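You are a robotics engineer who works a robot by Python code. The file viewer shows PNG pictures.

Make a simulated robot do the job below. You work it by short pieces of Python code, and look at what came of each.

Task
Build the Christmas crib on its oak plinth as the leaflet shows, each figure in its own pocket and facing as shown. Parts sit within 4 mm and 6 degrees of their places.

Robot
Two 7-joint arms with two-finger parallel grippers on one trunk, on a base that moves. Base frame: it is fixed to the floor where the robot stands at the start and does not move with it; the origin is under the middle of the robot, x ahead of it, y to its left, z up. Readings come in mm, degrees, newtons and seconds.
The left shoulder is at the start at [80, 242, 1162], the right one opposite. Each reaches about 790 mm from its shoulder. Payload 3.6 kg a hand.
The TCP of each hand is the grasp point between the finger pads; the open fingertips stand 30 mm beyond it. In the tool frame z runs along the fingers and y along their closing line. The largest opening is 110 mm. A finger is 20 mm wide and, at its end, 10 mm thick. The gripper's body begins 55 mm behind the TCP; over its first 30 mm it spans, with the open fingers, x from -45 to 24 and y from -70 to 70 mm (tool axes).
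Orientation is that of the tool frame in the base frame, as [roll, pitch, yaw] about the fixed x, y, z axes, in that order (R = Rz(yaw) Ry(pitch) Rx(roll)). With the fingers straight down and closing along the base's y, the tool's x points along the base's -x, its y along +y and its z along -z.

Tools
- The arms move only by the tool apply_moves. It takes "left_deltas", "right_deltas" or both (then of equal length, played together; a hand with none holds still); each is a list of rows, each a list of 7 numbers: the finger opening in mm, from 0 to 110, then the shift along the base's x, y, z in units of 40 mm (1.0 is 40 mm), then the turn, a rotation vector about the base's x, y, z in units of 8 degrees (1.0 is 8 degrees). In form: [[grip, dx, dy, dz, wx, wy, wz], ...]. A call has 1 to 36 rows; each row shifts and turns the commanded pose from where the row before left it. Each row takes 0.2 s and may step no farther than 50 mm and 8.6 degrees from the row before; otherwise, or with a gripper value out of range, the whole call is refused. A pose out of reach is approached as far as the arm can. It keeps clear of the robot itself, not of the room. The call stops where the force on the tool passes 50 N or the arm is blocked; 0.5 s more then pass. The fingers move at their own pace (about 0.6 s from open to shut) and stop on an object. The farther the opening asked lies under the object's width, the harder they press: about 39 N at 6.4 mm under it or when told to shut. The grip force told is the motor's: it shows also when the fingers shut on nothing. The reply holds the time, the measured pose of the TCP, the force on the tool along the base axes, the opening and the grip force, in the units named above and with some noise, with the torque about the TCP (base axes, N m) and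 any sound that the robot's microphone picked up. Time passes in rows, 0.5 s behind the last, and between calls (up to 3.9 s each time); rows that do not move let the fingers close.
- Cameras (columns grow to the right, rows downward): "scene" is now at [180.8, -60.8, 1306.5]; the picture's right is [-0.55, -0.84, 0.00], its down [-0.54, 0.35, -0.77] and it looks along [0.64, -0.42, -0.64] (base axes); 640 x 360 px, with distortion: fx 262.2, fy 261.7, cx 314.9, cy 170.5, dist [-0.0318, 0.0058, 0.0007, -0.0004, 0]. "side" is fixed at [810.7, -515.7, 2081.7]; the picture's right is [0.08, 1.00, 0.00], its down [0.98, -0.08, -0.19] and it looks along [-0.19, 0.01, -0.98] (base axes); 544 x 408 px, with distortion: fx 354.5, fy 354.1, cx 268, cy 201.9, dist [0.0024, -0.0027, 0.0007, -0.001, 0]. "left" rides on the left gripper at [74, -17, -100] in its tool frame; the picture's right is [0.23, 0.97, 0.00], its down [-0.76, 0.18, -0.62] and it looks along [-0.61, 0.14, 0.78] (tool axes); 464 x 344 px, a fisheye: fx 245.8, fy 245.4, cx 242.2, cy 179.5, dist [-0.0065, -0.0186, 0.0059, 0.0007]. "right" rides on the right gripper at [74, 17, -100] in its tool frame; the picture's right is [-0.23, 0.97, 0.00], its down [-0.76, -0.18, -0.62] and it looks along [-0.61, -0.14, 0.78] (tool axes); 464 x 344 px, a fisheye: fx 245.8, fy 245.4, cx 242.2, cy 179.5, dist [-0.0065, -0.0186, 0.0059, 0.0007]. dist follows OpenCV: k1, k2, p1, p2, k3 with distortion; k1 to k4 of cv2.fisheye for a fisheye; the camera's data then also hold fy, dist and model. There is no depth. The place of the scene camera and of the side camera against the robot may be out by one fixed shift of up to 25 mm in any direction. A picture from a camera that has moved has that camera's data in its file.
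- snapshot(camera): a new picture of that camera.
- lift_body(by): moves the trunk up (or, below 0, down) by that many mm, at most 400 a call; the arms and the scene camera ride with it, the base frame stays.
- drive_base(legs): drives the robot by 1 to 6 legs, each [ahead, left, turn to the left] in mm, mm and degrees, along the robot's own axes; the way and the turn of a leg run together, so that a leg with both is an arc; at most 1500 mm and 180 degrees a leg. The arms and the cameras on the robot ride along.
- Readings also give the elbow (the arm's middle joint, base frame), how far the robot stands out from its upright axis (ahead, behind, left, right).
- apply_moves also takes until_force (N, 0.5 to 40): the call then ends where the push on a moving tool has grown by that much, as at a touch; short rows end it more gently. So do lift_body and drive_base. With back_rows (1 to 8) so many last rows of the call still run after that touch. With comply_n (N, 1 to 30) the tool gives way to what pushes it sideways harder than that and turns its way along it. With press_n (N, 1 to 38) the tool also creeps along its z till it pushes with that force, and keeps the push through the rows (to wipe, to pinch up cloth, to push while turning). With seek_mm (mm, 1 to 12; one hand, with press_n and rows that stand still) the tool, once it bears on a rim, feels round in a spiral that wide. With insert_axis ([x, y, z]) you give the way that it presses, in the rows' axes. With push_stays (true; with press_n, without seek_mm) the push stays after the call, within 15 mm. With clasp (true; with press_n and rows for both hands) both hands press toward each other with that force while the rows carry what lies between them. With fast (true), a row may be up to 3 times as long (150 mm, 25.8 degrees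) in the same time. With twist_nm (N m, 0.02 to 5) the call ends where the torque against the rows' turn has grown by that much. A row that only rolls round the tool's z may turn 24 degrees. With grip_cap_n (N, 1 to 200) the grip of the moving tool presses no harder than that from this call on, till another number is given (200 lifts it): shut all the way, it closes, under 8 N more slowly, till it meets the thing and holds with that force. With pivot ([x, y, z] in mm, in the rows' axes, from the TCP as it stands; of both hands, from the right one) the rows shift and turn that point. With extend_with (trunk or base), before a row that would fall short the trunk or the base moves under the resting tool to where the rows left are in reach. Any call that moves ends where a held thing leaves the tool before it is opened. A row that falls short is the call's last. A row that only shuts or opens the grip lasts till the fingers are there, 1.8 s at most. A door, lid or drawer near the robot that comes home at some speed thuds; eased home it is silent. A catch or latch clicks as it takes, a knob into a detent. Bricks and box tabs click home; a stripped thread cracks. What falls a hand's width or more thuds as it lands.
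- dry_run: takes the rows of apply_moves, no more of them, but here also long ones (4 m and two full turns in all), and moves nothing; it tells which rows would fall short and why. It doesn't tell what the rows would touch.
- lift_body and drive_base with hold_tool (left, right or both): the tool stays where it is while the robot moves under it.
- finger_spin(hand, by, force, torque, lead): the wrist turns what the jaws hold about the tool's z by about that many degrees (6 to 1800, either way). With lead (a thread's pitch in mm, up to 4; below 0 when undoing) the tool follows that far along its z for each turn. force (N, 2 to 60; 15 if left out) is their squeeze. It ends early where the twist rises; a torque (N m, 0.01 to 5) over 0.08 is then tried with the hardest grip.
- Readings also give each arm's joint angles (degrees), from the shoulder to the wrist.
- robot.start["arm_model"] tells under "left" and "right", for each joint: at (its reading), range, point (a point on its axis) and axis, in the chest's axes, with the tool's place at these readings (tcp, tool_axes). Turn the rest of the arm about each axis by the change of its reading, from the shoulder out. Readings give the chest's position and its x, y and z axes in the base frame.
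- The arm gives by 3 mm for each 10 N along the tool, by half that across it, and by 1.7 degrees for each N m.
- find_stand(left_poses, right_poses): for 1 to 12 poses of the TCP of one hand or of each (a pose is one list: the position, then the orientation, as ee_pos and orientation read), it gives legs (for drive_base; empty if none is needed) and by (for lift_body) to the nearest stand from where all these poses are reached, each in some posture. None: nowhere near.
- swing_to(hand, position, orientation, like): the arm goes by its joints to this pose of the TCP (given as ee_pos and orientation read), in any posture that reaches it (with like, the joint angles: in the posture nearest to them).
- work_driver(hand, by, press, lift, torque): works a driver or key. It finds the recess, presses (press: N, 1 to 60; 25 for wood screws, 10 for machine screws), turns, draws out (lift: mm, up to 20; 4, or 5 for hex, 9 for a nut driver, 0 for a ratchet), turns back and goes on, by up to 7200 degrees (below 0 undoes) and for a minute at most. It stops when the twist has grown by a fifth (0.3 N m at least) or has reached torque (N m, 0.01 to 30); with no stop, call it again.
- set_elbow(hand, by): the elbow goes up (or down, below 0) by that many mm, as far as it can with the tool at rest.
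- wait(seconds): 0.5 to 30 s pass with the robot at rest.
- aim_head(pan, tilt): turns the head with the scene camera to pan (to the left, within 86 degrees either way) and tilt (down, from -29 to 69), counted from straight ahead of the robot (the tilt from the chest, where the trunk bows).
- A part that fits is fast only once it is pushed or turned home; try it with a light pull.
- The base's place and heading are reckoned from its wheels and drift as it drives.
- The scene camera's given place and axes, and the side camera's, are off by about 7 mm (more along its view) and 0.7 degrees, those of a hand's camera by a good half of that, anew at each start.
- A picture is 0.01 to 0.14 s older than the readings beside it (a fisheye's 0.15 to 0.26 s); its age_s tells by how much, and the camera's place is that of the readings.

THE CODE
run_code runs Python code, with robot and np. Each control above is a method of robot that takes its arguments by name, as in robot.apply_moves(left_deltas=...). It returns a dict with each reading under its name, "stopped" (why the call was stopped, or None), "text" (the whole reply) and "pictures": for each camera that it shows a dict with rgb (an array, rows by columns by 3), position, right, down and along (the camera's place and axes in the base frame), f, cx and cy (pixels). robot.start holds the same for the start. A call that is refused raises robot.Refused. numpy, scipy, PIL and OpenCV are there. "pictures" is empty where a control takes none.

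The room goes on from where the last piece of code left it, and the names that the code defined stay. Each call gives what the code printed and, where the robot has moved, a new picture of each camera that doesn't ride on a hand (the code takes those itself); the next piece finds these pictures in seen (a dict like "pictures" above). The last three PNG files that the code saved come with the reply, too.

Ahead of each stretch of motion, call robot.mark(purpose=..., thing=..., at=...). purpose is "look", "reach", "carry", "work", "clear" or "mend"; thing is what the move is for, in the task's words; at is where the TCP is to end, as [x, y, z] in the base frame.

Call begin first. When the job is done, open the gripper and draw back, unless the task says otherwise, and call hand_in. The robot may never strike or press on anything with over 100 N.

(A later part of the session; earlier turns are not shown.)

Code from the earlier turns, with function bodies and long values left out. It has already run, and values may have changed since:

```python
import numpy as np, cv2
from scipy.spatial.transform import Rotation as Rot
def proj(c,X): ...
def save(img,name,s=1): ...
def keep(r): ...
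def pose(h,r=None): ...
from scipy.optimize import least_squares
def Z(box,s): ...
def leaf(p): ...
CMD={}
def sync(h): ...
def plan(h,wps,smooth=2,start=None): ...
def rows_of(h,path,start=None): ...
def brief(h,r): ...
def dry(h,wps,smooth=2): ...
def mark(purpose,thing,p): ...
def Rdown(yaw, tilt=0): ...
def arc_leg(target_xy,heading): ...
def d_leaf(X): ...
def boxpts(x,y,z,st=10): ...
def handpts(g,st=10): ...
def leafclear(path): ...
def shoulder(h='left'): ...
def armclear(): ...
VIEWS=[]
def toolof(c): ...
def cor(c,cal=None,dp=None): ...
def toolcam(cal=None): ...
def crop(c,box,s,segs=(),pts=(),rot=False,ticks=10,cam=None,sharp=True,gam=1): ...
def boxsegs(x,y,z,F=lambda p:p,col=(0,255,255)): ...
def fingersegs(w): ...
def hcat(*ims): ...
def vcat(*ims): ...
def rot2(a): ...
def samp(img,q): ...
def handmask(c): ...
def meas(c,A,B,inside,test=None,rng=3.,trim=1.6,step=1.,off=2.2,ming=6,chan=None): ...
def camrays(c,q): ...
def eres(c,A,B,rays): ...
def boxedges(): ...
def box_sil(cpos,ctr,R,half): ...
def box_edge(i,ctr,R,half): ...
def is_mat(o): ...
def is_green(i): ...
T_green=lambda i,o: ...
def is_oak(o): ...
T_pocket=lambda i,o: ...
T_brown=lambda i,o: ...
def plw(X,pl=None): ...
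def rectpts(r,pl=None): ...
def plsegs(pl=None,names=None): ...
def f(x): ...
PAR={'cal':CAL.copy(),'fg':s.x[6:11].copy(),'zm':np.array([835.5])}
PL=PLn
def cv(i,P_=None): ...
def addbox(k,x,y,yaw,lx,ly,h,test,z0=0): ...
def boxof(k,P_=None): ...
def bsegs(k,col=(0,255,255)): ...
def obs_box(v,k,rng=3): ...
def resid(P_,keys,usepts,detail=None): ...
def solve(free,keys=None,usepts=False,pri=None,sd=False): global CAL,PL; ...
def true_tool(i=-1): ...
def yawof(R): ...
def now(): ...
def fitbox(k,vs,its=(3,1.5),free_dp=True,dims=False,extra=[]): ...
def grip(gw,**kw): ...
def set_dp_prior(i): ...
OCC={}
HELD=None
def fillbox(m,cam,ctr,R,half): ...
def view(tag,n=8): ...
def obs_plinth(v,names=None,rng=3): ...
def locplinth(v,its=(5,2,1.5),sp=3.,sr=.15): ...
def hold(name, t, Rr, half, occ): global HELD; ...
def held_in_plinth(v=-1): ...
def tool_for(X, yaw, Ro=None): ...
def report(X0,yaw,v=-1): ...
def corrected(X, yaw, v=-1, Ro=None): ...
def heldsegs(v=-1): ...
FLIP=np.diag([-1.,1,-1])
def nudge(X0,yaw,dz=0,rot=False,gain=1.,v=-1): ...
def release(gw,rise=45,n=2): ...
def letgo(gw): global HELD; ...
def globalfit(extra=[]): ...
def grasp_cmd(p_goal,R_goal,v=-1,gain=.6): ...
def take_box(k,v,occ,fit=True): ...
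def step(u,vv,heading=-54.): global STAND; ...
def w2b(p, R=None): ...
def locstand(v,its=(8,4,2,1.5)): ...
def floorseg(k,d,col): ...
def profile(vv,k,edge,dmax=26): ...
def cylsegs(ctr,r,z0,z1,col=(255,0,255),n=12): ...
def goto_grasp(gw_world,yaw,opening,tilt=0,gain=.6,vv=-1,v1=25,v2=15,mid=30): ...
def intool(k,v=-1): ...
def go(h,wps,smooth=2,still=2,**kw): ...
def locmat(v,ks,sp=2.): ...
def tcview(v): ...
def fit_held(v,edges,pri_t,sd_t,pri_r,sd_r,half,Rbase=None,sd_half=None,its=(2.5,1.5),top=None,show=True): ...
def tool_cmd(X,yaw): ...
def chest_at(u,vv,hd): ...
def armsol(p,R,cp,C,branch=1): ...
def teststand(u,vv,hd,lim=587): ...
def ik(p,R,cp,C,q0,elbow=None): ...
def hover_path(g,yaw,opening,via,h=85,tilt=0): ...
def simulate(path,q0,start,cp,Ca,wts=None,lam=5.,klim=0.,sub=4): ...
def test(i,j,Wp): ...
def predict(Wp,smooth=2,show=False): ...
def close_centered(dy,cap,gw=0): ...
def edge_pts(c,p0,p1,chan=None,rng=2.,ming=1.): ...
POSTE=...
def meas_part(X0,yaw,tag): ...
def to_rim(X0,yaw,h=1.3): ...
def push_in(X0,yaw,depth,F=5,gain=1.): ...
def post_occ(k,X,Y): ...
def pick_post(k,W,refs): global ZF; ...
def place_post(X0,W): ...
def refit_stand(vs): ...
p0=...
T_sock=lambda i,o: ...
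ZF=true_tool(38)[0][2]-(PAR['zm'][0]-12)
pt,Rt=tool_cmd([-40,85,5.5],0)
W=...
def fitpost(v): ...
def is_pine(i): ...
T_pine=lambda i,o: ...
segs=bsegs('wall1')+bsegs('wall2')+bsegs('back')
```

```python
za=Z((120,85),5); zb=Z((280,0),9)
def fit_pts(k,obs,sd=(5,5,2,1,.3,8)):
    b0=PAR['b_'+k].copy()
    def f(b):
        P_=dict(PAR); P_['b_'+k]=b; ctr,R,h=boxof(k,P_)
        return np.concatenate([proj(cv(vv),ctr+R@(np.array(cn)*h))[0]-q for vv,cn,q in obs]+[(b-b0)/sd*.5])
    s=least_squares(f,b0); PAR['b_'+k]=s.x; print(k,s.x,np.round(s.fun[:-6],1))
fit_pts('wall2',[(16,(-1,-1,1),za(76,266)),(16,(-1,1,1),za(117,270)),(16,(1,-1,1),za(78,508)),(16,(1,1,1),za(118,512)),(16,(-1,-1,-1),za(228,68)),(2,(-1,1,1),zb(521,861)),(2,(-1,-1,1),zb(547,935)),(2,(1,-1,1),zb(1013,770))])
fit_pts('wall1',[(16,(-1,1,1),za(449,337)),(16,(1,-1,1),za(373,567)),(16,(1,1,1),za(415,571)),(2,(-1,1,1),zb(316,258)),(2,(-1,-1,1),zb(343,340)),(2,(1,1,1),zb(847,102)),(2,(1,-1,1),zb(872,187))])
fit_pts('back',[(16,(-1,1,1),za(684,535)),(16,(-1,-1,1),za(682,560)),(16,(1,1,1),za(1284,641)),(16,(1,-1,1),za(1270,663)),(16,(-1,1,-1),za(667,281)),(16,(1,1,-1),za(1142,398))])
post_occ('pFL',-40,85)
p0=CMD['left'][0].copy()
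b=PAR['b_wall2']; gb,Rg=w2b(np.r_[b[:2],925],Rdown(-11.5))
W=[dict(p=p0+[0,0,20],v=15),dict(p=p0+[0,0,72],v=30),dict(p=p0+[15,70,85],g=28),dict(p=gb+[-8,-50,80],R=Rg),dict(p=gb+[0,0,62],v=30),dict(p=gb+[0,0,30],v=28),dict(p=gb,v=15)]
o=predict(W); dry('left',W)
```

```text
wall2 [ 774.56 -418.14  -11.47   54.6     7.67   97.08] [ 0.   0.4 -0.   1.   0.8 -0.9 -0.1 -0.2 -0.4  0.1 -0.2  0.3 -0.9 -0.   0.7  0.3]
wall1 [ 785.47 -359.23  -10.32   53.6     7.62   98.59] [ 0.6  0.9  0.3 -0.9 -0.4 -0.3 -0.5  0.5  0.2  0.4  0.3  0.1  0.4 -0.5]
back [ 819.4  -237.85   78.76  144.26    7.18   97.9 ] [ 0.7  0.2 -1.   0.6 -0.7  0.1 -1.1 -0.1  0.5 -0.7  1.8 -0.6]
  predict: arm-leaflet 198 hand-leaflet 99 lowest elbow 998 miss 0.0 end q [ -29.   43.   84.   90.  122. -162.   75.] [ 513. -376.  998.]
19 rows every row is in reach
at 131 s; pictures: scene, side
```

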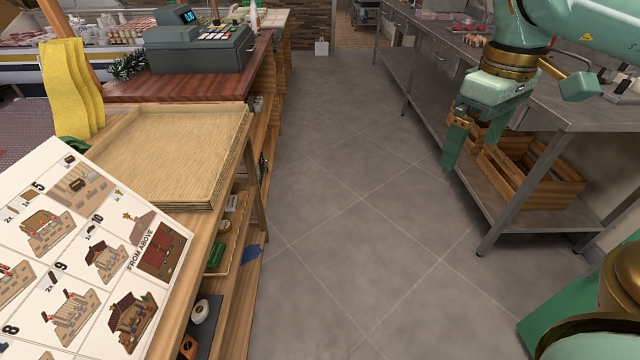

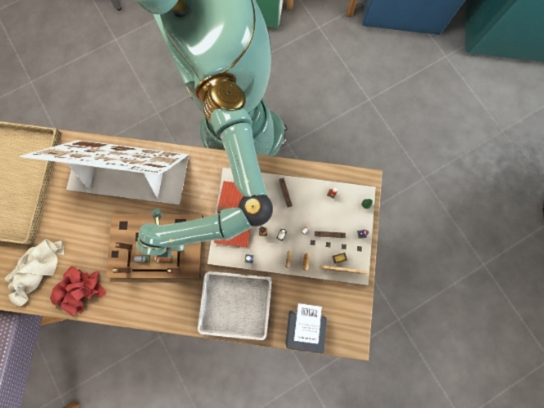

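```python
for k in('wall1','wall2'): PAR['b_'+k][2:]=[-11.5,53.8,7.6,98]
PAR['b_back'][2:]=[78.5,143.8,7.6,98]
mark('clear','post',p0+[0,0,72]); letgo(30)
b=PAR['b_wall2']; gb,Rg=w2b(np.r_[b[:2],923],Rdown(-11.5))
W=[dict(p=p0+[0,0,20],v=15),dict(p=p0+[0,0,72],v=30),dict(p=p0+[15,70,85],g=28),dict(p=gb+[-8,-50,80],R=Rg),dict(p=gb+[0,0,62],v=30),dict(p=gb+[0,0,30],v=28),dict(p=gb,v=15)]
mark('reach','side wall',gb)
r=go('left',W)
v=view('at wall2'); locmat(v,['sheep','shepherd','mary','sockD','sockC','sockB','beam2'])
intool('wall2'); save(crop(cv(v),(0,0,464,260),3,sum([bsegs(k) for k in('wall2','wall1','sheep','shepherd','mary','sockD')],[])),'a.png')
```

```text
t=131.8 stop=None p=[ 704.  -789.3  937.8] err=[-0.4  0.8 -0.1] rerr=[ 0.1  -0.01  0.  ] F=[-0.2, -0.2, 0.3] tq=[-0.02, 0.01, -0.01] w=30.1 gf=0.0
   q [-57.7, 92.5, 60.5, 102.7, 120.1, -100.1, 111.0] elb [646.9, -509.4, 1161.6] chest [107.2, -648.8, 1163.8]
    left_mean force [0.28, 0.04, 0.72]
    right_mean force [-0.15, 0.03, 0.03]
    left joints allow a turn about the tool's z of [280.0, -60.0]
t=136.3 stop=None p=[ 776.1 -416.6  923.3] err=[ 1.71 -0.29  0.3 ] rerr=[0.08 0.39 0.44] F=[0.1, 0.7, 0.5] tq=[0.0, -0.03, -0.01] w=28.2 gf=0.0
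   q [-41.8, 44.5, 82.5, 88.7, 115.6, -140.4, 62.6] elb [507.5, -347.1, 1033.3] chest [106.1, -648.6, 1164.8]
    left_mean force [0.08, -0.15, 0.48]
    right_mean force [0.26, -0.19, -0.1]
    left joints allow a turn about the tool's z of [240.0, -120.0]
view 42 at wall2
  locmat 42 [26, 0, 62, 70, 56, 44, 169] [ 0.23  1.26  0.56  0.13  0.   -0.05] sd [0.17 0.13 0.11]
  underside in tool [ 1.68 -1.   86.16] rot [-0.13 -0.41 -0.36] tcp [ 776.98 -417.8   922.67]
at 136 s; pictures: scene, side, a.png
```

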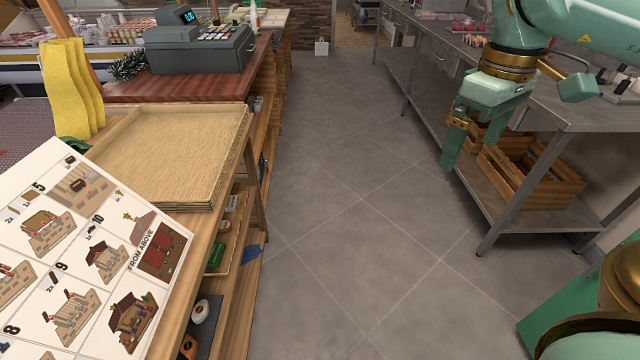

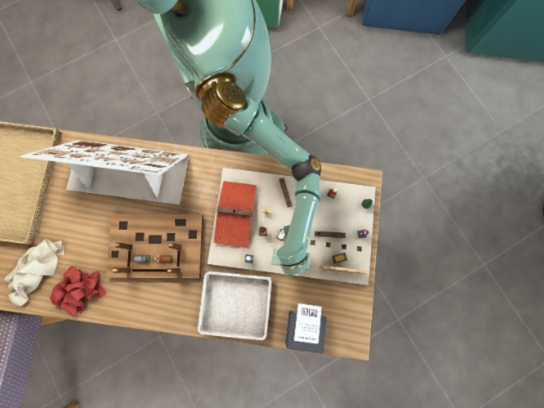

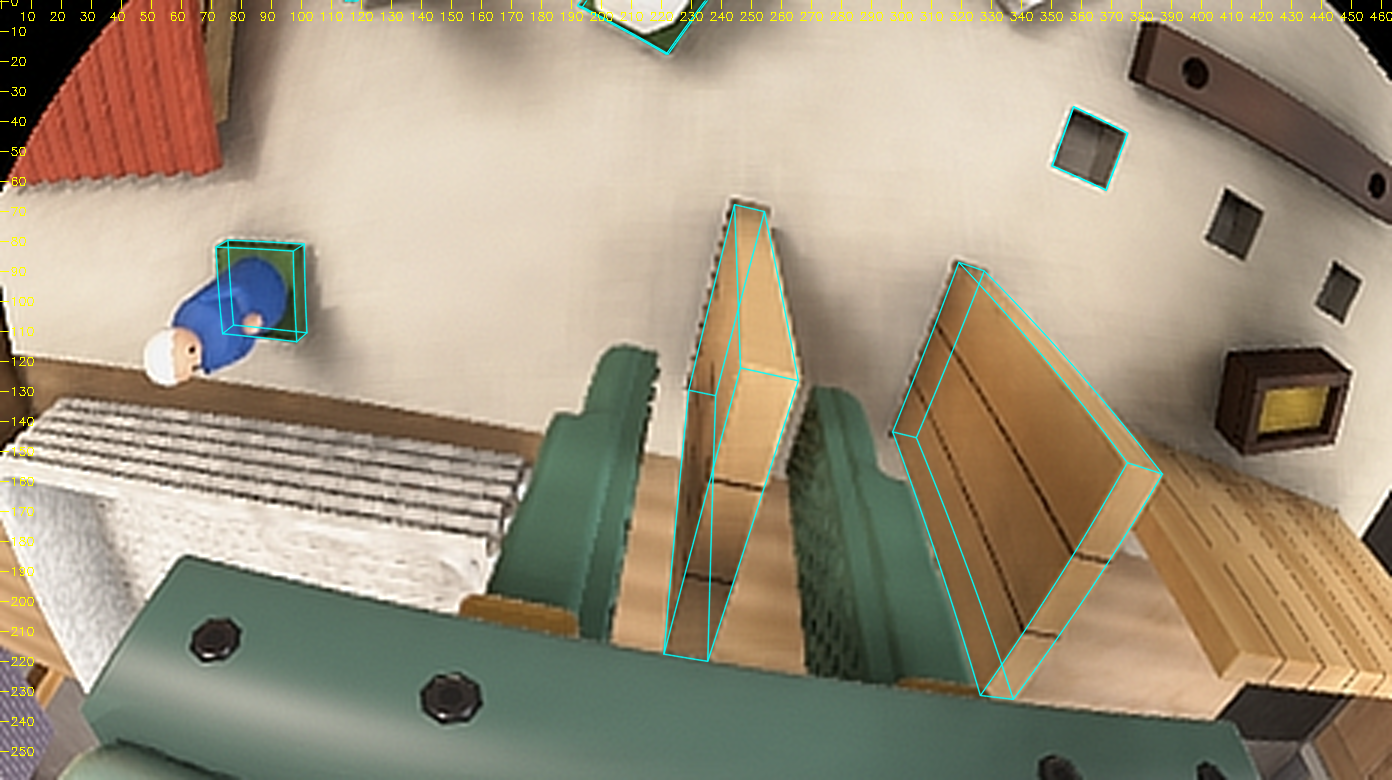

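```python
def grip_wall(k,refs,lift=55):
    global ZF
    p,R=true_tool(); ctr,Rb,h=boxof(k); t=R.T@(ctr+[0,0,h[2]-25]-p)
    close_centered(t[1],200)
    v=view(k+' gripped'); locmat(v,refs); p,R=true_tool(v); ZF=p[2]-(PAR['zm'][0]-12)
    t=R.T@(np.r_[ctr[:2],PAR['zm'][0]-12]-p); rv=np.degrees(Rot.from_matrix(FLIP@R.T@rot2(yawof(R))).as_rotvec()); print('ZF',ZF,t,rv)
    hold(k,[t[0],0,t[2]],FLIP@Rot.from_rotvec(np.radians([0,rv[1],0])).as_matrix(),[h[0],3.8,55],[([0,0,55],[h[0]+1,5,56])])
    p0=CMD['left'][0].copy()
    go('left',[dict(p=p0+[0,0,15],v=12),dict(p=p0+[0,0,lift],v=30)],still=0)
    return view(k+' lifted')
mark('carry','side wall',w2b(plw([0,-85,80])))
v=grip_wall('wall2',['sheep','mary','sockD','sockC','sockB','beam2'])
save(hcat(crop(cv(v),(205,45,285,225),6,heldsegs()),crop(cv(v),(205,45,285,225),6)),'a.png')
```

```text
t=137.3 stop=None p=[ 775.6 -417.8  922.1] err=[ 1.38 -0.67 -0.9 ] rerr=[0.18 0.37 0.44] F=[-0.1, 0.1, -0.8] tq=[-0.04, 0.0, 0.04] w=6.8 gf=39.4
   q [-42.0, 44.4, 82.4, 89.1, 115.8, -140.3, 62.9] elb [507.5, -347.1, 1033.3] chest [106.0, -648.4, 1164.8]
    left_mean force [-0.07, 0.39, -0.15]
    right_mean force [0.14, -0.23, -0.69]
    left joints allow a turn about the tool's z of [240.0, -120.0]
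view 43 wall2 gripped
  locmat 43 [29, 60, 70, 56, 44, 151] [ 0.35  0.95  0.53  0.06 -0.   -0.06] sd [0.17 0.12 0.1 ]
ZF 98.15535582239613 [ 1.05  0.51 98.17] [-0.2  -0.35  0.  ]
t=138.7 stop=None p=[ 775.5 -418.5  976.8] err=[ 1.28 -1.37 -1.2 ] rerr=[0.18 0.37 0.44] F=[-0.2, -0.7, -0.6] tq=[0.04, -0.01, -0.03] w=6.8 gf=38.7
   q [-54.5, 48.0, 90.6, 89.8, 127.2, -141.9, 68.0] elb [516.5, -332.2, 1080.2] chest [106.0, -648.4, 1164.8]
    left joints allow a turn about the tool's z of [250.0, -110.0]
view 44 wall2 lifted
at 139 s; pictures: scene, side, a.png
```

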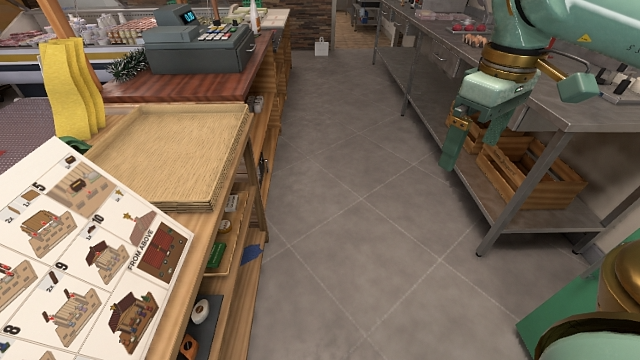

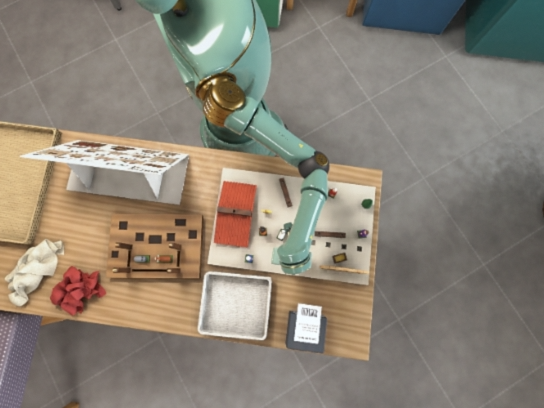

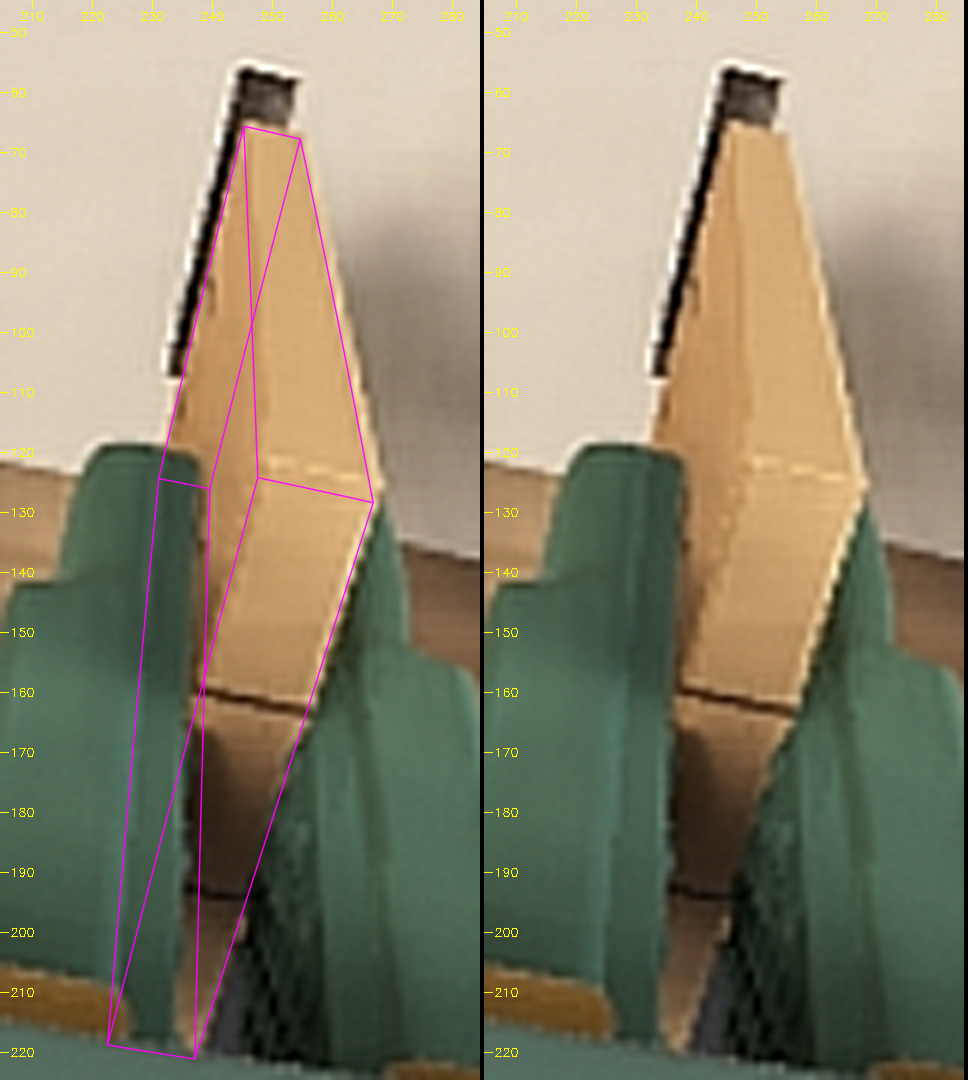

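```python
def fitwall(v,L,edges=None):
    E=edges or [((-1,-1,0),(-1,1,0),.15,.85,[1,0,-1]),((-1,-1,0),(1,-1,0),.05,.85,[1,0,-1]),((-1,1,0),(-1,1,2),.05,.95,[1,0,-1]),((-1,1,2),(1,1,2),.04,.3,[1,-1,0]),((-1,-1,2),(-1,1,2),.15,.85,[1,1,1])]
    rv=np.degrees(Rot.from_matrix(FLIP@HELD['R']).as_rotvec())
    t,Rr,half=fit_held(v,E,[HELD['t'][0],HELD['t'][1],HELD['t'][2]],[1.5,.6,.25],[0,rv[1],0],[.4,.3,.3],[L/2,3.8,55],sd_half=[.001,.06,.5],its=(3.5,1.5))
    hold(HELD['name'],t,Rr,half,[([0,0,55],[L/2+1,5,56])])
fitwall(v,53.6)
save(crop(cv(v),(205,45,285,225),6,heldsegs()),'a.png')
pt,Rt=tool_cmd([0,-85,6],0); p0=CMD['left'][0].copy(); print(pt)
W=[dict(p=[750,-470,1025],v=35),dict(p=[735,-600,1070],R=Rt),dict(p=[738,-740,1095]),dict(p=[pt[0]+2,pt[1]+35,1092]),dict(p=pt+[0,0,115],v=30),dict(p=pt+[0,0,35],v=30),dict(p=pt,v=18)]
o=predict(W); dry('left',W+[dict(p=pt-[0,0,25])])
print(np.round([np.r_[(x[0]-PL[:3])@rot2(PL[3])] for x in plan('left',W)]))
```

```text
held t [ 1.97 -0.1  98.16] rot [-0.18 -0.44  0.1 ] size [ 53.6    7.88 109.89] sd [0.1  0.11 0.25 0.13 0.18 0.22 0.   0.1  0.41] res [(8, 0.01, 0.11), (50, 0.1, 0.18), (55, -0.09, 0.14), (31, 0.06, 0.21), (10, 0.04, 0.14)]
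[ 737.85 -964.21  949.46]
  predict: arm-leaflet 153 hand-leaflet 157 lowest elbow 1086 miss 0.0 end q [-64. 133.  49.  56. 143. -89.  92.] [ 619. -712. 1208.]
23 rows every row is in reach
[[ -3. 458. 138.]
 [-10. 439. 155.]
 [-18. 411. 175.]
 [-22. 378. 191.]
 [-24. 340. 204.]
 [-25. 302. 217.]
 [-24. 264. 227.]
 [-21. 225. 235.]
 [-17. 186. 242.]
 [-13. 146. 247.]
 [-10. 107. 249.]
 [ -6.  67. 249.]
 [ -3.  27. 248.]
 [  0. -13. 247.]
 [  3. -47. 241.]
 [  4. -72. 225.]
 [  4. -82. 200.]
 [  4. -83. 171.]
 [  4. -83. 144.]
 [  4. -83. 122.]
 [  4. -83. 109.]
 [  4. -83. 104.]]
at 139 s; pictures: scene, side, a.png
```

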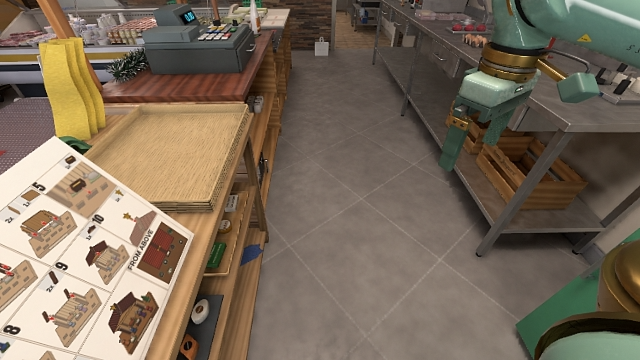

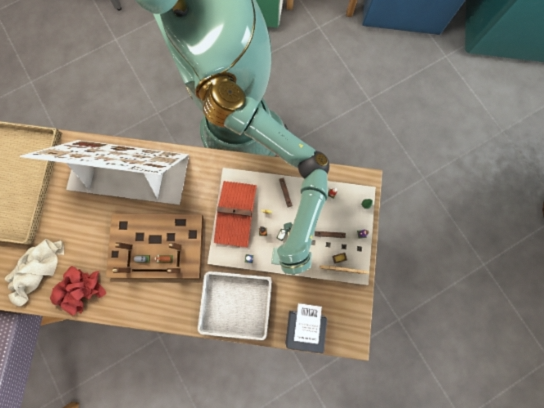

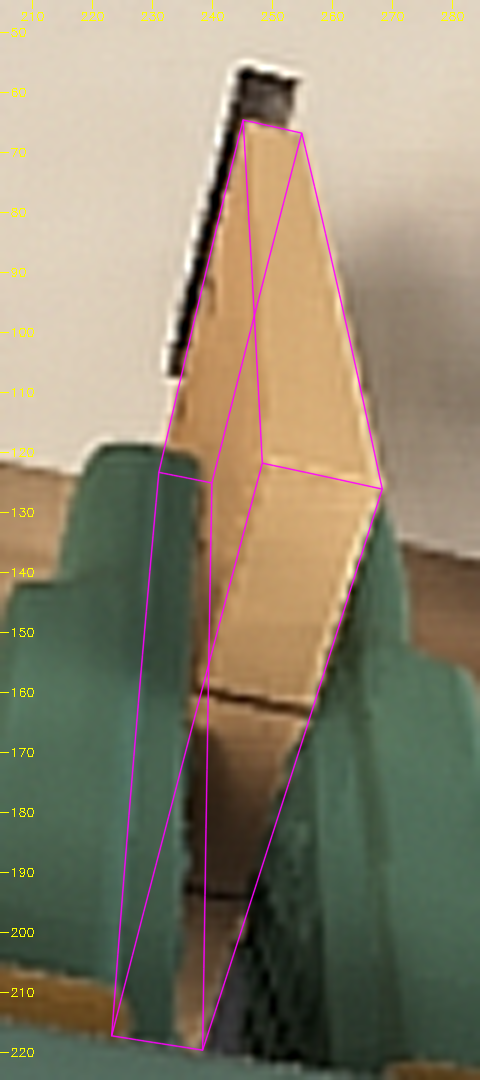

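```python
r=go('left',W); print(armclear())
v=view('wall over sR'); locplinth(v); X,e=report([0,-85],0)
save(hcat(crop(cv(v),(215,40,285,130),9,plsegs()+heldsegs(),gam=.7),crop(cv(v),(100,0,400,230),2.5,plsegs())),'a.png')
```

```text
t=143.7 stop=None p=[ 739.6 -964.9  950.3] err=[ 1.75 -0.69  0.84] rerr=[0.15 0.35 0.42] F=[0.2, -0.3, 0.1] tq=[0.04, 0.0, 0.04] w=6.8 gf=39.4
   q [-64.6, 131.4, 52.3, 56.4, 140.7, -89.9, 92.8] elb [624.5, -710.9, 1204.1] chest [106.3, -649.0, 1163.4]
    left_mean force [0.36, -0.06, -0.05]
    right_mean force [0.11, -0.36, -0.36]
    left joints allow a turn about the tool's z of [260.0, -90.0]
(np.float64(153.55009996826138), np.float64(174.1260954186905))
view 45 wall over sR
  loc n=713 rms=0.12px dp-prior [-0.14  0.08 -0.61 -0.15 -0.02 -0.1 ] sd [0.16 0.12 0.17 0.06 0.08 0.02]
  part off by [ 1.73 -0.66  5.74] rot [-0.07  0.31  0.21]
at 144 s; pictures: scene, side, a.png
```

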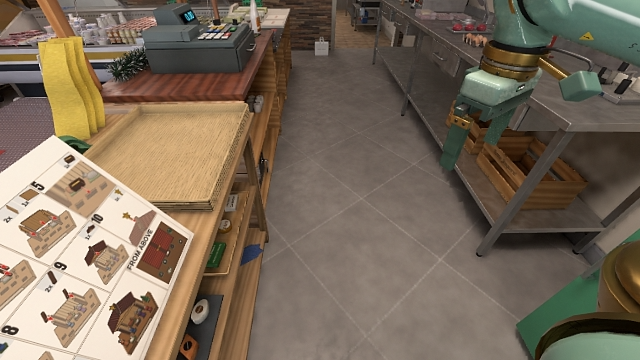

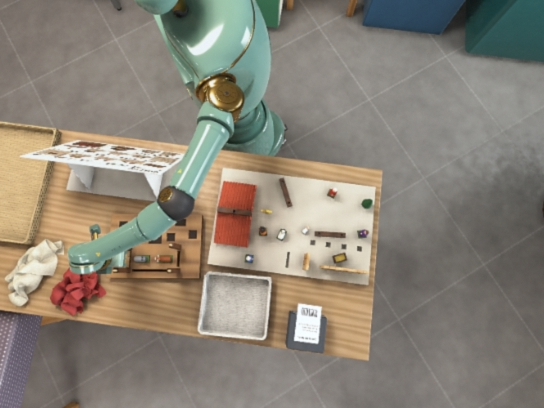

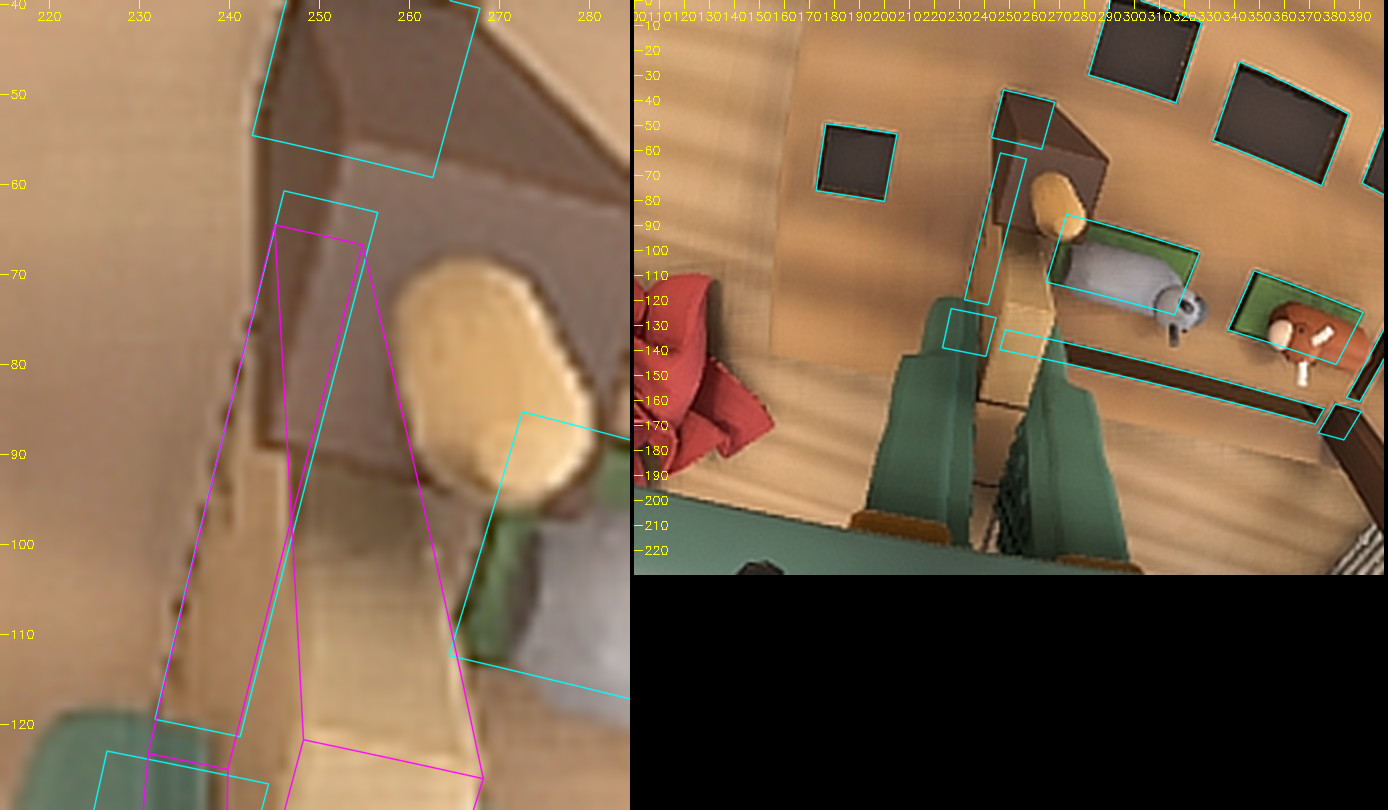

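```python
def to_rim(X0,yaw,h=1.3,gain=.75):
    X,_=held_in_plinth(); w=nudge(X0,yaw,h-X[2],rot=True,gain=gain); w['v']=6
    go('left',[w],smooth=1); return meas_part(X0,yaw,'at rim')
X0=[0,-85]
X,e=to_rim(X0,0)
if np.abs(X[:2]-X0).max()<1.1: X,e=push_in(X0,0,18,gain=.8)
save(crop(cv(len(VIEWS)-1),(215,40,285,130),8,plsegs()+heldsegs(),gam=.7),'a.png')
```

```text
t=144.5 stop=None p=[ 738.2 -963.2  943.6] err=[ 1.6   0.42 -1.41] rerr=[0.15 0.35 0.59] F=[0.4, -0.7, -0.7] tq=[0.03, 0.03, -0.02] w=6.8 gf=38.9
   q [-64.9, 131.2, 52.1, 57.2, 140.2, -88.9, 92.9] elb [623.0, -705.2, 1200.5] chest [106.2, -648.9, 1163.4]
    left_mean force [-0.33, 0.14, -0.54]
    right_mean force [-0.2, -0.01, -0.38]
    left joints allow a turn about the tool's z of [260.0, -90.0]
view 46 at rim
  loc n=706 rms=0.11px dp-prior [ 0.2  -0.85 -0.04 -0.1   0.02 -0.15] sd [0.15 0.11 0.16 0.05 0.07 0.02]
  part off by [-0.08 -0.17  0.48] rot [-0.07  0.33  0.24]
t=146.6 stop=stopped in row 7 (left hand): the force on the tool changed by as much as was asked; the commanded pose now lies on the row's line, as far along as the tool got p=[ 739.1 -963.6  925.9] err=[ 2.43 -0.11  3.37] rerr=[0.15 0.35 0.59] F=[0.1, -0.6, -0.2] tq=[-0.01, 0.0, -0.01] w=6.8 gf=39.2
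   q [-65.8, 132.0, 49.3, 56.9, 140.8, -85.1, 90.9] elb [624.9, -714.6, 1200.5] chest [107.9, -649.4, 1162.7]
    left joints allow a turn about the tool's z of [260.0, -90.0]
    stopped in row 7 (left hand) the force on the tool changed by as much as was asked; the commanded pose now lies on the row's line, as far along as the tool got
view 47 down
  loc n=671 rms=0.12px dp-prior [-0.55 -0.39 -0.5  -0.05  0.1  -0.08] sd [0.13 0.1  0.14 0.05 0.08 0.03]
  part off by [ -0.2   -0.15 -17.92] rot [-0.05  0.4   0.27]
at 147 s; pictures: scene, side, a.png
```

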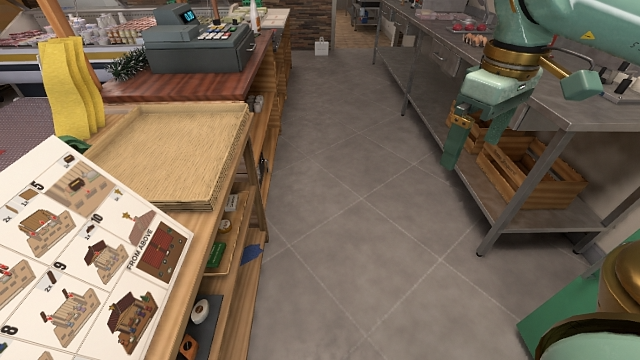

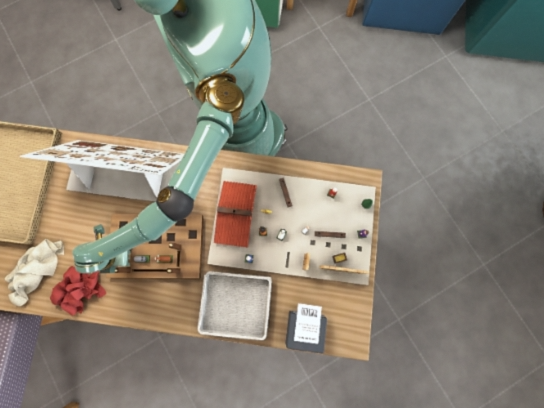

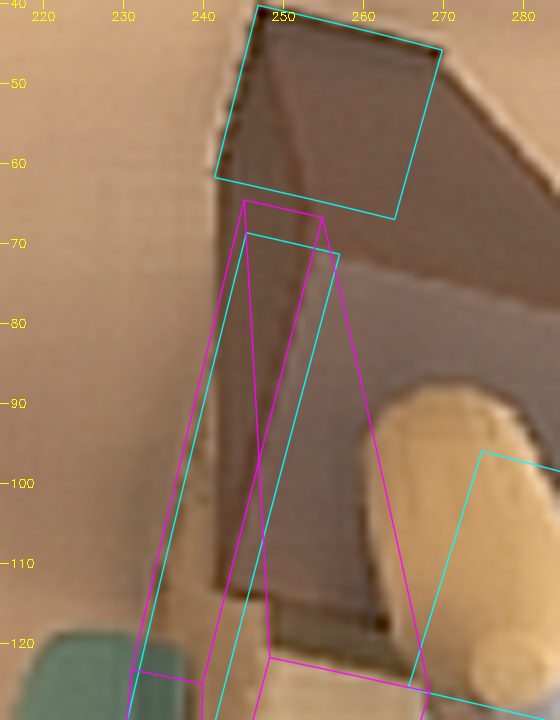

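```python
OCC['wR']=[(np.array([0,-85,46.]),np.eye(3),np.array([28,5,47.]))]
p0=CMD['left'][0].copy()
b=PAR['b_wall1']; gb,Rg=w2b(np.r_[b[:2],923],Rdown(-11.5))
mark('clear','side wall',p0+[0,0,85]); letgo(24)
W=[dict(p=p0+[0,0,20],v=15),dict(p=p0+[0,0,85],v=30),dict(p=p0+[5,70,105],g=28),dict(p=[755,-650,1028]),dict(p=gb+[-8,-50,80],R=Rg),dict(p=gb+[0,0,62],v=30),dict(p=gb+[0,0,30],v=28),dict(p=gb,v=15)]
o=predict(W); txt=robot.dry_run(left_deltas=rows_of('left',plan('left',W)))['text']; print(txt)
if txt.startswith('every'):
    mark('reach','side wall',gb); r=go('left',W)
    v=view('at wall1'); locmat(v,['sheep','mary','sockD','sockC','sockB','beam2'])
    intool('wall1'); save(crop(cv(v),(0,0,464,260),3,sum([bsegs(k) for k in('back','wall1','sheep','mary','sockD')],[])),'a.png')
```

```text
t=147.1 stop=None p=[ 736.4 -963.2  925.6] err=[-2.7  0.4 -0.3] rerr=[0. 0. 0.] F=[0.4, -0.1, -0.4] tq=[0.0, 0.0, 0.02] w=24.0 gf=0.1
   q [-65.8, 132.0, 49.2, 57.1, 140.7, -85.0, 91.0] elb [624.9, -714.6, 1200.5] chest [108.0, -649.6, 1162.7]
    left_mean force [0.48, 0.26, 0.02]
    right_mean force [-0.12, 0.12, -0.03]
    left joints allow a turn about the tool's z of [260.0, -90.0]
  predict: arm-leaflet 150 hand-leaflet 146 lowest elbow 999 miss 0.0 end q [ -28.   44.   92.   79.  114. -162.   60.] [ 519. -380.  999.]
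every row is in reach
t=152.9 stop=None p=[ 783.7 -356.6  923.3] err=[-1.43  0.77  0.3 ] rerr=[-0.08  0.12 -0.46] F=[-0.1, -0.3, -0.2] tq=[0.0, -0.01, -0.01] w=28.1 gf=0.1
   q [-41.1, 44.1, 89.1, 79.2, 111.3, -141.5, 50.0] elb [505.8, -348.7, 1030.4] chest [107.9, -649.0, 1163.7]
    left_mean force [0.23, 0.13, -0.17]
    right_mean force [0.2, -0.03, -0.12]
    left joints allow a turn about the tool's z of [230.0, -130.0]
view 48 at wall1
  locmat 48 [22, 46, 83, 73, 57, 116] [-0.05  1.17  0.57 -0.09  0.03 -0.05] sd [0.17 0.11 0.13]
  underside in tool [-1.75 -0.58 86.54] rot [ 0.21 -0.09  0.46] tcp [ 784.07 -358.02  923.07]
at 153 s; pictures: scene, side, a.png
```

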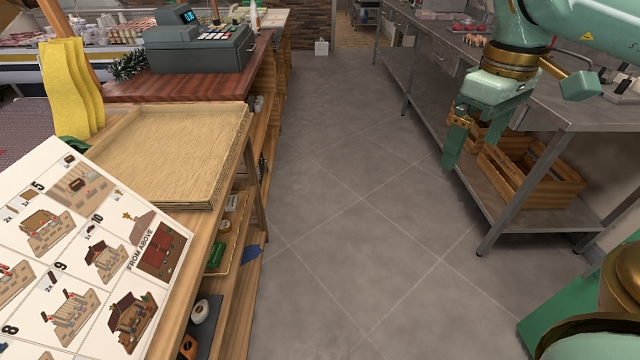

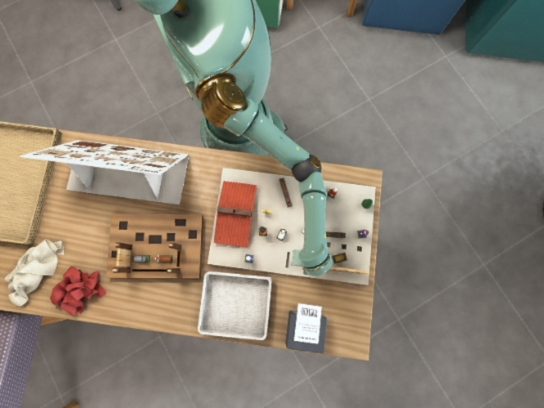

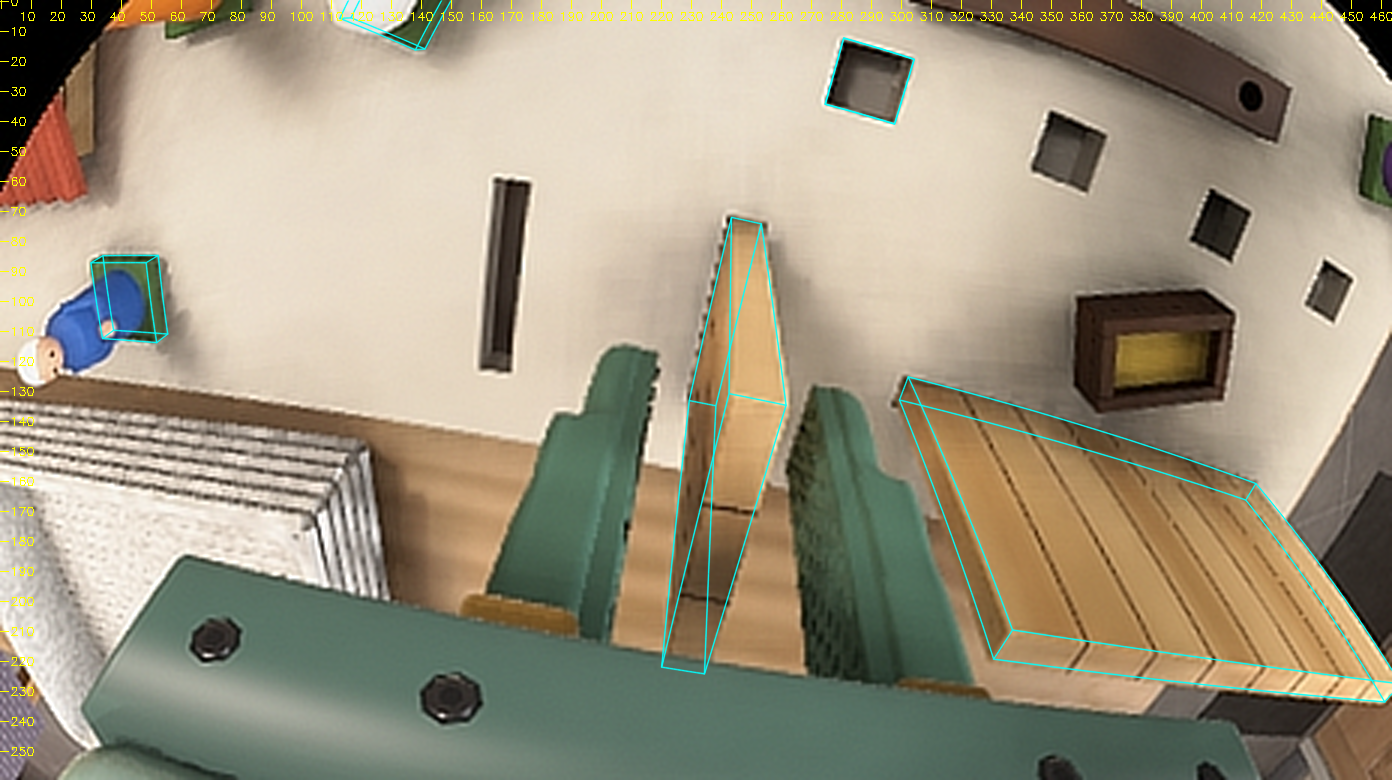

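```python
CMD['left'][0]=CMD['left'][0]+[-1.5,.5,0]; CMD['left'][1]=rot2(-.45)@CMD['left'][1]
def run(h,path,quiet=False,**kw):
    rows=rows_of(h,path); r=None
    for i in range(0,len(rows),36):
        r=keep(robot.apply_moves(**{h+'_deltas':rows[i:i+36]},**kw))
        CMD[h]=list(path[min(i+36,len(rows))-1])
        if r['stopped']: break
    if not quiet: brief(h,r)
    if r['stopped']:
        if "lies on the row's line" in r['stopped'] and 'until_force' in kw:
            z=r[h+'_ee_pos'][2]; k=int(np.argmin([abs(p[2]-z) for p,_,_ in path])); CMD[h]=[np.r_[path[k][0][:2],z],path[k][1],path[k][2]]
        else: sync(h)
    return r
def brief(h,r):
    p,R=pose(h,r); e=p-CMD[h][0]; er=np.degrees(Rot.from_matrix(R@CMD[h][1].T).as_rotvec())
    print(f"t={r['t']} stop={r['stopped'] and r['stopped'][:150]} p={p} err={e} rerr={er} F={r.get(h+'_mean force',r[h+'_force'])} tq={r[h+'_torque']} w={r[h+'_grip_width']} gf={r[h+'_grasp_force']}")
    print('   q',r[h+'_joint angles'],'elb',r[h+'_elbow'])
    for k in r:
        if k not in robot.start and k!='pictures' and 'mean force' not in k and 'allow a turn' not in k and not k.startswith('stopped in'): print('   ',k,r[k])
mark('carry','side wall',w2b(plw([0,85,80])))
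v=grip_wall('wall1',['sheep','mary','sockD','sockC','sockB','beam2'])
fitwall(v,53.6)
save(crop(cv(v),(205,45,285,225),6,heldsegs()),'a.png')
pt,Rt=tool_cmd([0,85,6],0); p0=CMD['left'][0].copy(); print(pt)
W=[dict(p=[760,-420,1020],v=35),dict(p=[742,-580,1068],R=Rt),dict(p=[pt[0],pt[1]+60,1080]),dict(p=pt+[0,0,115],v=30),dict(p=pt+[0,0,35],v=30),dict(p=pt,v=18)]
o=predict(W); dry('left',W+[dict(p=pt-[0,0,25])])
print(np.round([np.r_[(x[0]-PL[:3])@rot2(PL[3])] for x in plan('left',W)]).tolist())
```

```text
t=154.1 stop=None p=[ 784.2 -357.6  922.9] err=[ 0.74  0.1  -0.1 ] rerr=[0.02 0.1  0.09] F=[-0.19, 0.19, 1.09] tq=[0.02, 0.01, 0.0] w=7.2 gf=39.0
   q [-41.2, 44.2, 89.1, 79.2, 111.4, -141.6, 50.2] elb [505.9, -349.6, 1030.5]
view 49 wall1 gripped
  locmat 49 [17, 43, 83, 73, 57, 103] [-0.84  0.53  0.14 -0.12  0.05 -0.05] sd [0.18 0.11 0.13]
ZF 98.660201010955 [-1.32 -0.06 98.66] [ 0.14 -0.11 -0.  ]
t=155.5 stop=None p=[ 783.1 -358.9  978.4] err=[-0.36 -1.2   0.4 ] rerr=[ 0.1  -0.02 -0.01] F=[-0.2, -0.1, -0.3] tq=[0.01, 0.01, 0.01] w=7.2 gf=38.6
   q [-52.3, 47.0, 95.5, 80.4, 123.8, -145.7, 57.4] elb [511.9, -331.0, 1070.2]
view 50 wall1 lifted
  held t [-1.85 -0.12 98.65] rot [-0.18 -0.2   0.1 ] size [ 53.6    7.67 109.88] sd [0.11 0.1  0.25 0.11 0.19 0.21 0.   0.06 0.39] res [(7, 0.01, 0.1), (50, 0.1, 0.17), (58, 0.0, 0.13), (30, 0.0, 0.11), (14, -0.04, 0.18)]
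[ 745.87 -794.33  949.97]
  predict: arm-leaflet 229 hand-leaflet 141 lowest elbow 1079 miss 0.0 end q [ -64.   95.   68.   92.  123. -102.  103.] [ 647. -524. 1168.]
20 rows every row is in reach
[[2.0, 517.0, 138.0], [-4.0, 496.0, 151.0], [-12.0, 467.0, 169.0], [-16.0, 432.0, 183.0], [-17.0, 394.0, 195.0], [-19.0, 356.0, 206.0], [-20.0, 317.0, 217.0], [-18.0, 278.0, 224.0], [-14.0, 239.0, 227.0], [-11.0, 199.0, 231.0], [-7.0, 161.0, 232.0], [-4.0, 127.0, 229.0], [-2.0, 101.0, 220.0], [-1.0, 88.0, 200.0], [-1.0, 87.0, 171.0], [-1.0, 87.0, 144.0], [-1.0, 87.0, 123.0], [-1.0, 87.0, 109.0], [-1.0, 87.0, 105.0]]
at 156 s; pictures: scene, side, a.png
```

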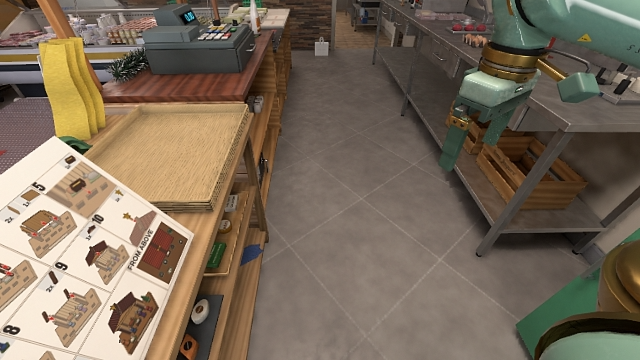

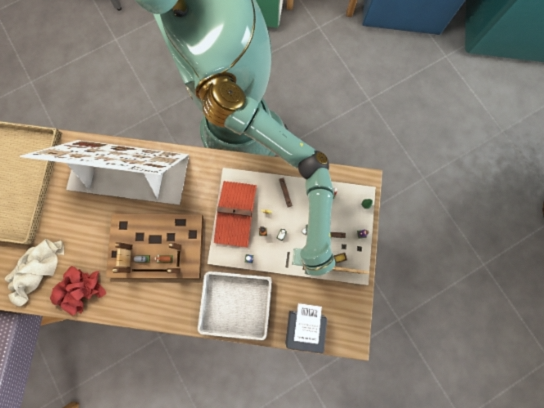

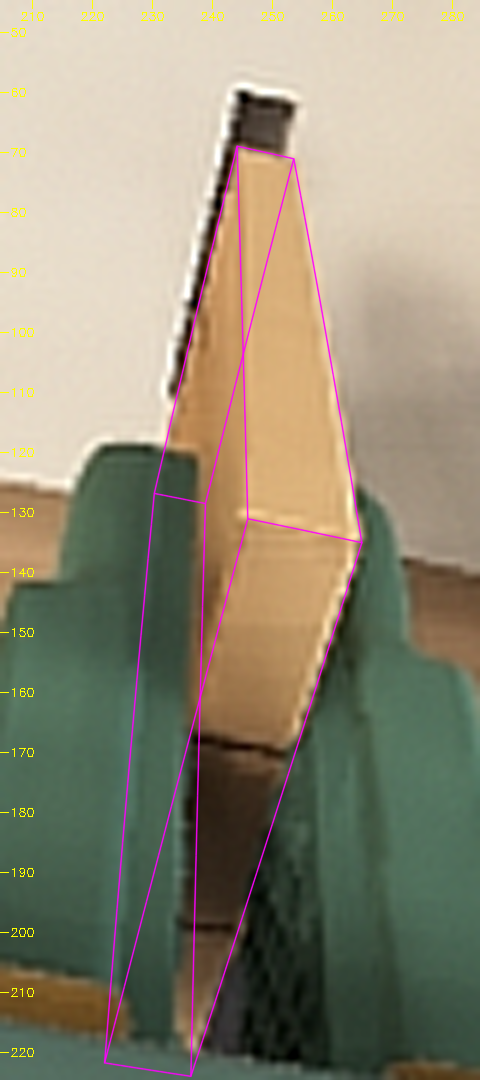

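```python
def place_generic(X0,yaw,depth,W,box=(215,40,285,130),s=7,tol=1.1,skip=.3,maxoff=3.5):
    r=go('left',W)
    if r['stopped']: return
    v=view('over place'); locplinth(v); X,e=report(X0,yaw)
    im=crop(cv(v),box,s,plsegs()+heldsegs(),gam=.7); save(im,'a.png')
    if np.abs(X[:2]-X0).max()>maxoff or np.abs(e).max()>1.5: print('check'); return X
    if np.abs(X[:2]-X0).max()>skip or abs(e[2])>.6: X,e=to_rim(X0,yaw)
    if np.abs(X[:2]-X0).max()<tol: X,e=push_in(X0,yaw,depth,gain=.8)
    save(hcat(im,crop(cv(len(VIEWS)-1),box,s,plsegs()+heldsegs(),gam=.7)),'a.png')
    return X
for w in W[3:]: w['p']=w['p']+[0,1.,0]
X=place_generic([0,85],0,18,W)
```

```text
t=159.8 stop=None p=[ 745.  -793.2  948.7] err=[-0.87  0.13 -1.27] rerr=[-0.09 -0.19  0.02] F=[0.27, 0.36, -0.24] tq=[-0.04, 0.0, -0.01] w=7.2 gf=39.2
   q [-60.8, 95.3, 64.2, 92.0, 122.9, -101.0, 102.8] elb [649.3, -520.4, 1168.2]
view 51 over place
  loc n=449 rms=0.14px dp-prior [ 0.4  -0.48  0.11 -0.02 -0.01 -0.14] sd [0.2  0.2  0.18 0.09 0.1  0.04]
  part off by [-0.26  0.38  5.1 ] rot [-0.1  -0.17 -0.16]
t=160.7 stop=None p=[ 744.4 -793.5  945.2] err=[-1.64  0.13 -0.98] rerr=[-0.09 -0.19 -0.1 ] F=[0.38, -0.4, -0.13] tq=[0.01, -0.02, 0.02] w=7.2 gf=38.9
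   q [-61.2, 95.6, 63.9, 91.7, 122.6, -100.1, 102.3] elb [647.0, -520.4, 1172.8]
view 52 at rim
  loc n=453 rms=0.13px dp-prior [ 0.03 -0.1   0.26 -0.09 -0.03 -0.12] sd [0.2  0.2  0.19 0.09 0.1  0.04]
  part off by [-0.09 -0.41  2.2 ] rot [-0.18 -0.16 -0.15]
t=162.9 stop=stopped in row 8 (left hand): the force on the tool changed by as much as was asked; the commanded pose now lies on the row's line, as far along as th p=[ 745.2 -793.4  927.1] err=[-0.94 -0.1   5.52] rerr=[-0.2  -0.29 -0.1 ] F=[0.6, 0.1, 0.5] tq=[0.0, 0.02, 0.01] w=7.2 gf=39.4
   q [-53.2, 97.0, 50.3, 91.1, 120.7, -92.6, 99.0] elb [647.0, -528.8, 1179.0]
view 53 down
  loc n=449 rms=0.16px dp-prior [ 0.13 -0.41 -0.05 -0.03  0.07 -0.13] sd [0.15 0.15 0.16 0.08 0.1  0.03]
  part off by [ -0.07  -0.07 -17.36] rot [-0.22 -0.15 -0.17]
at 163 s; pictures: scene, side, a.png
```

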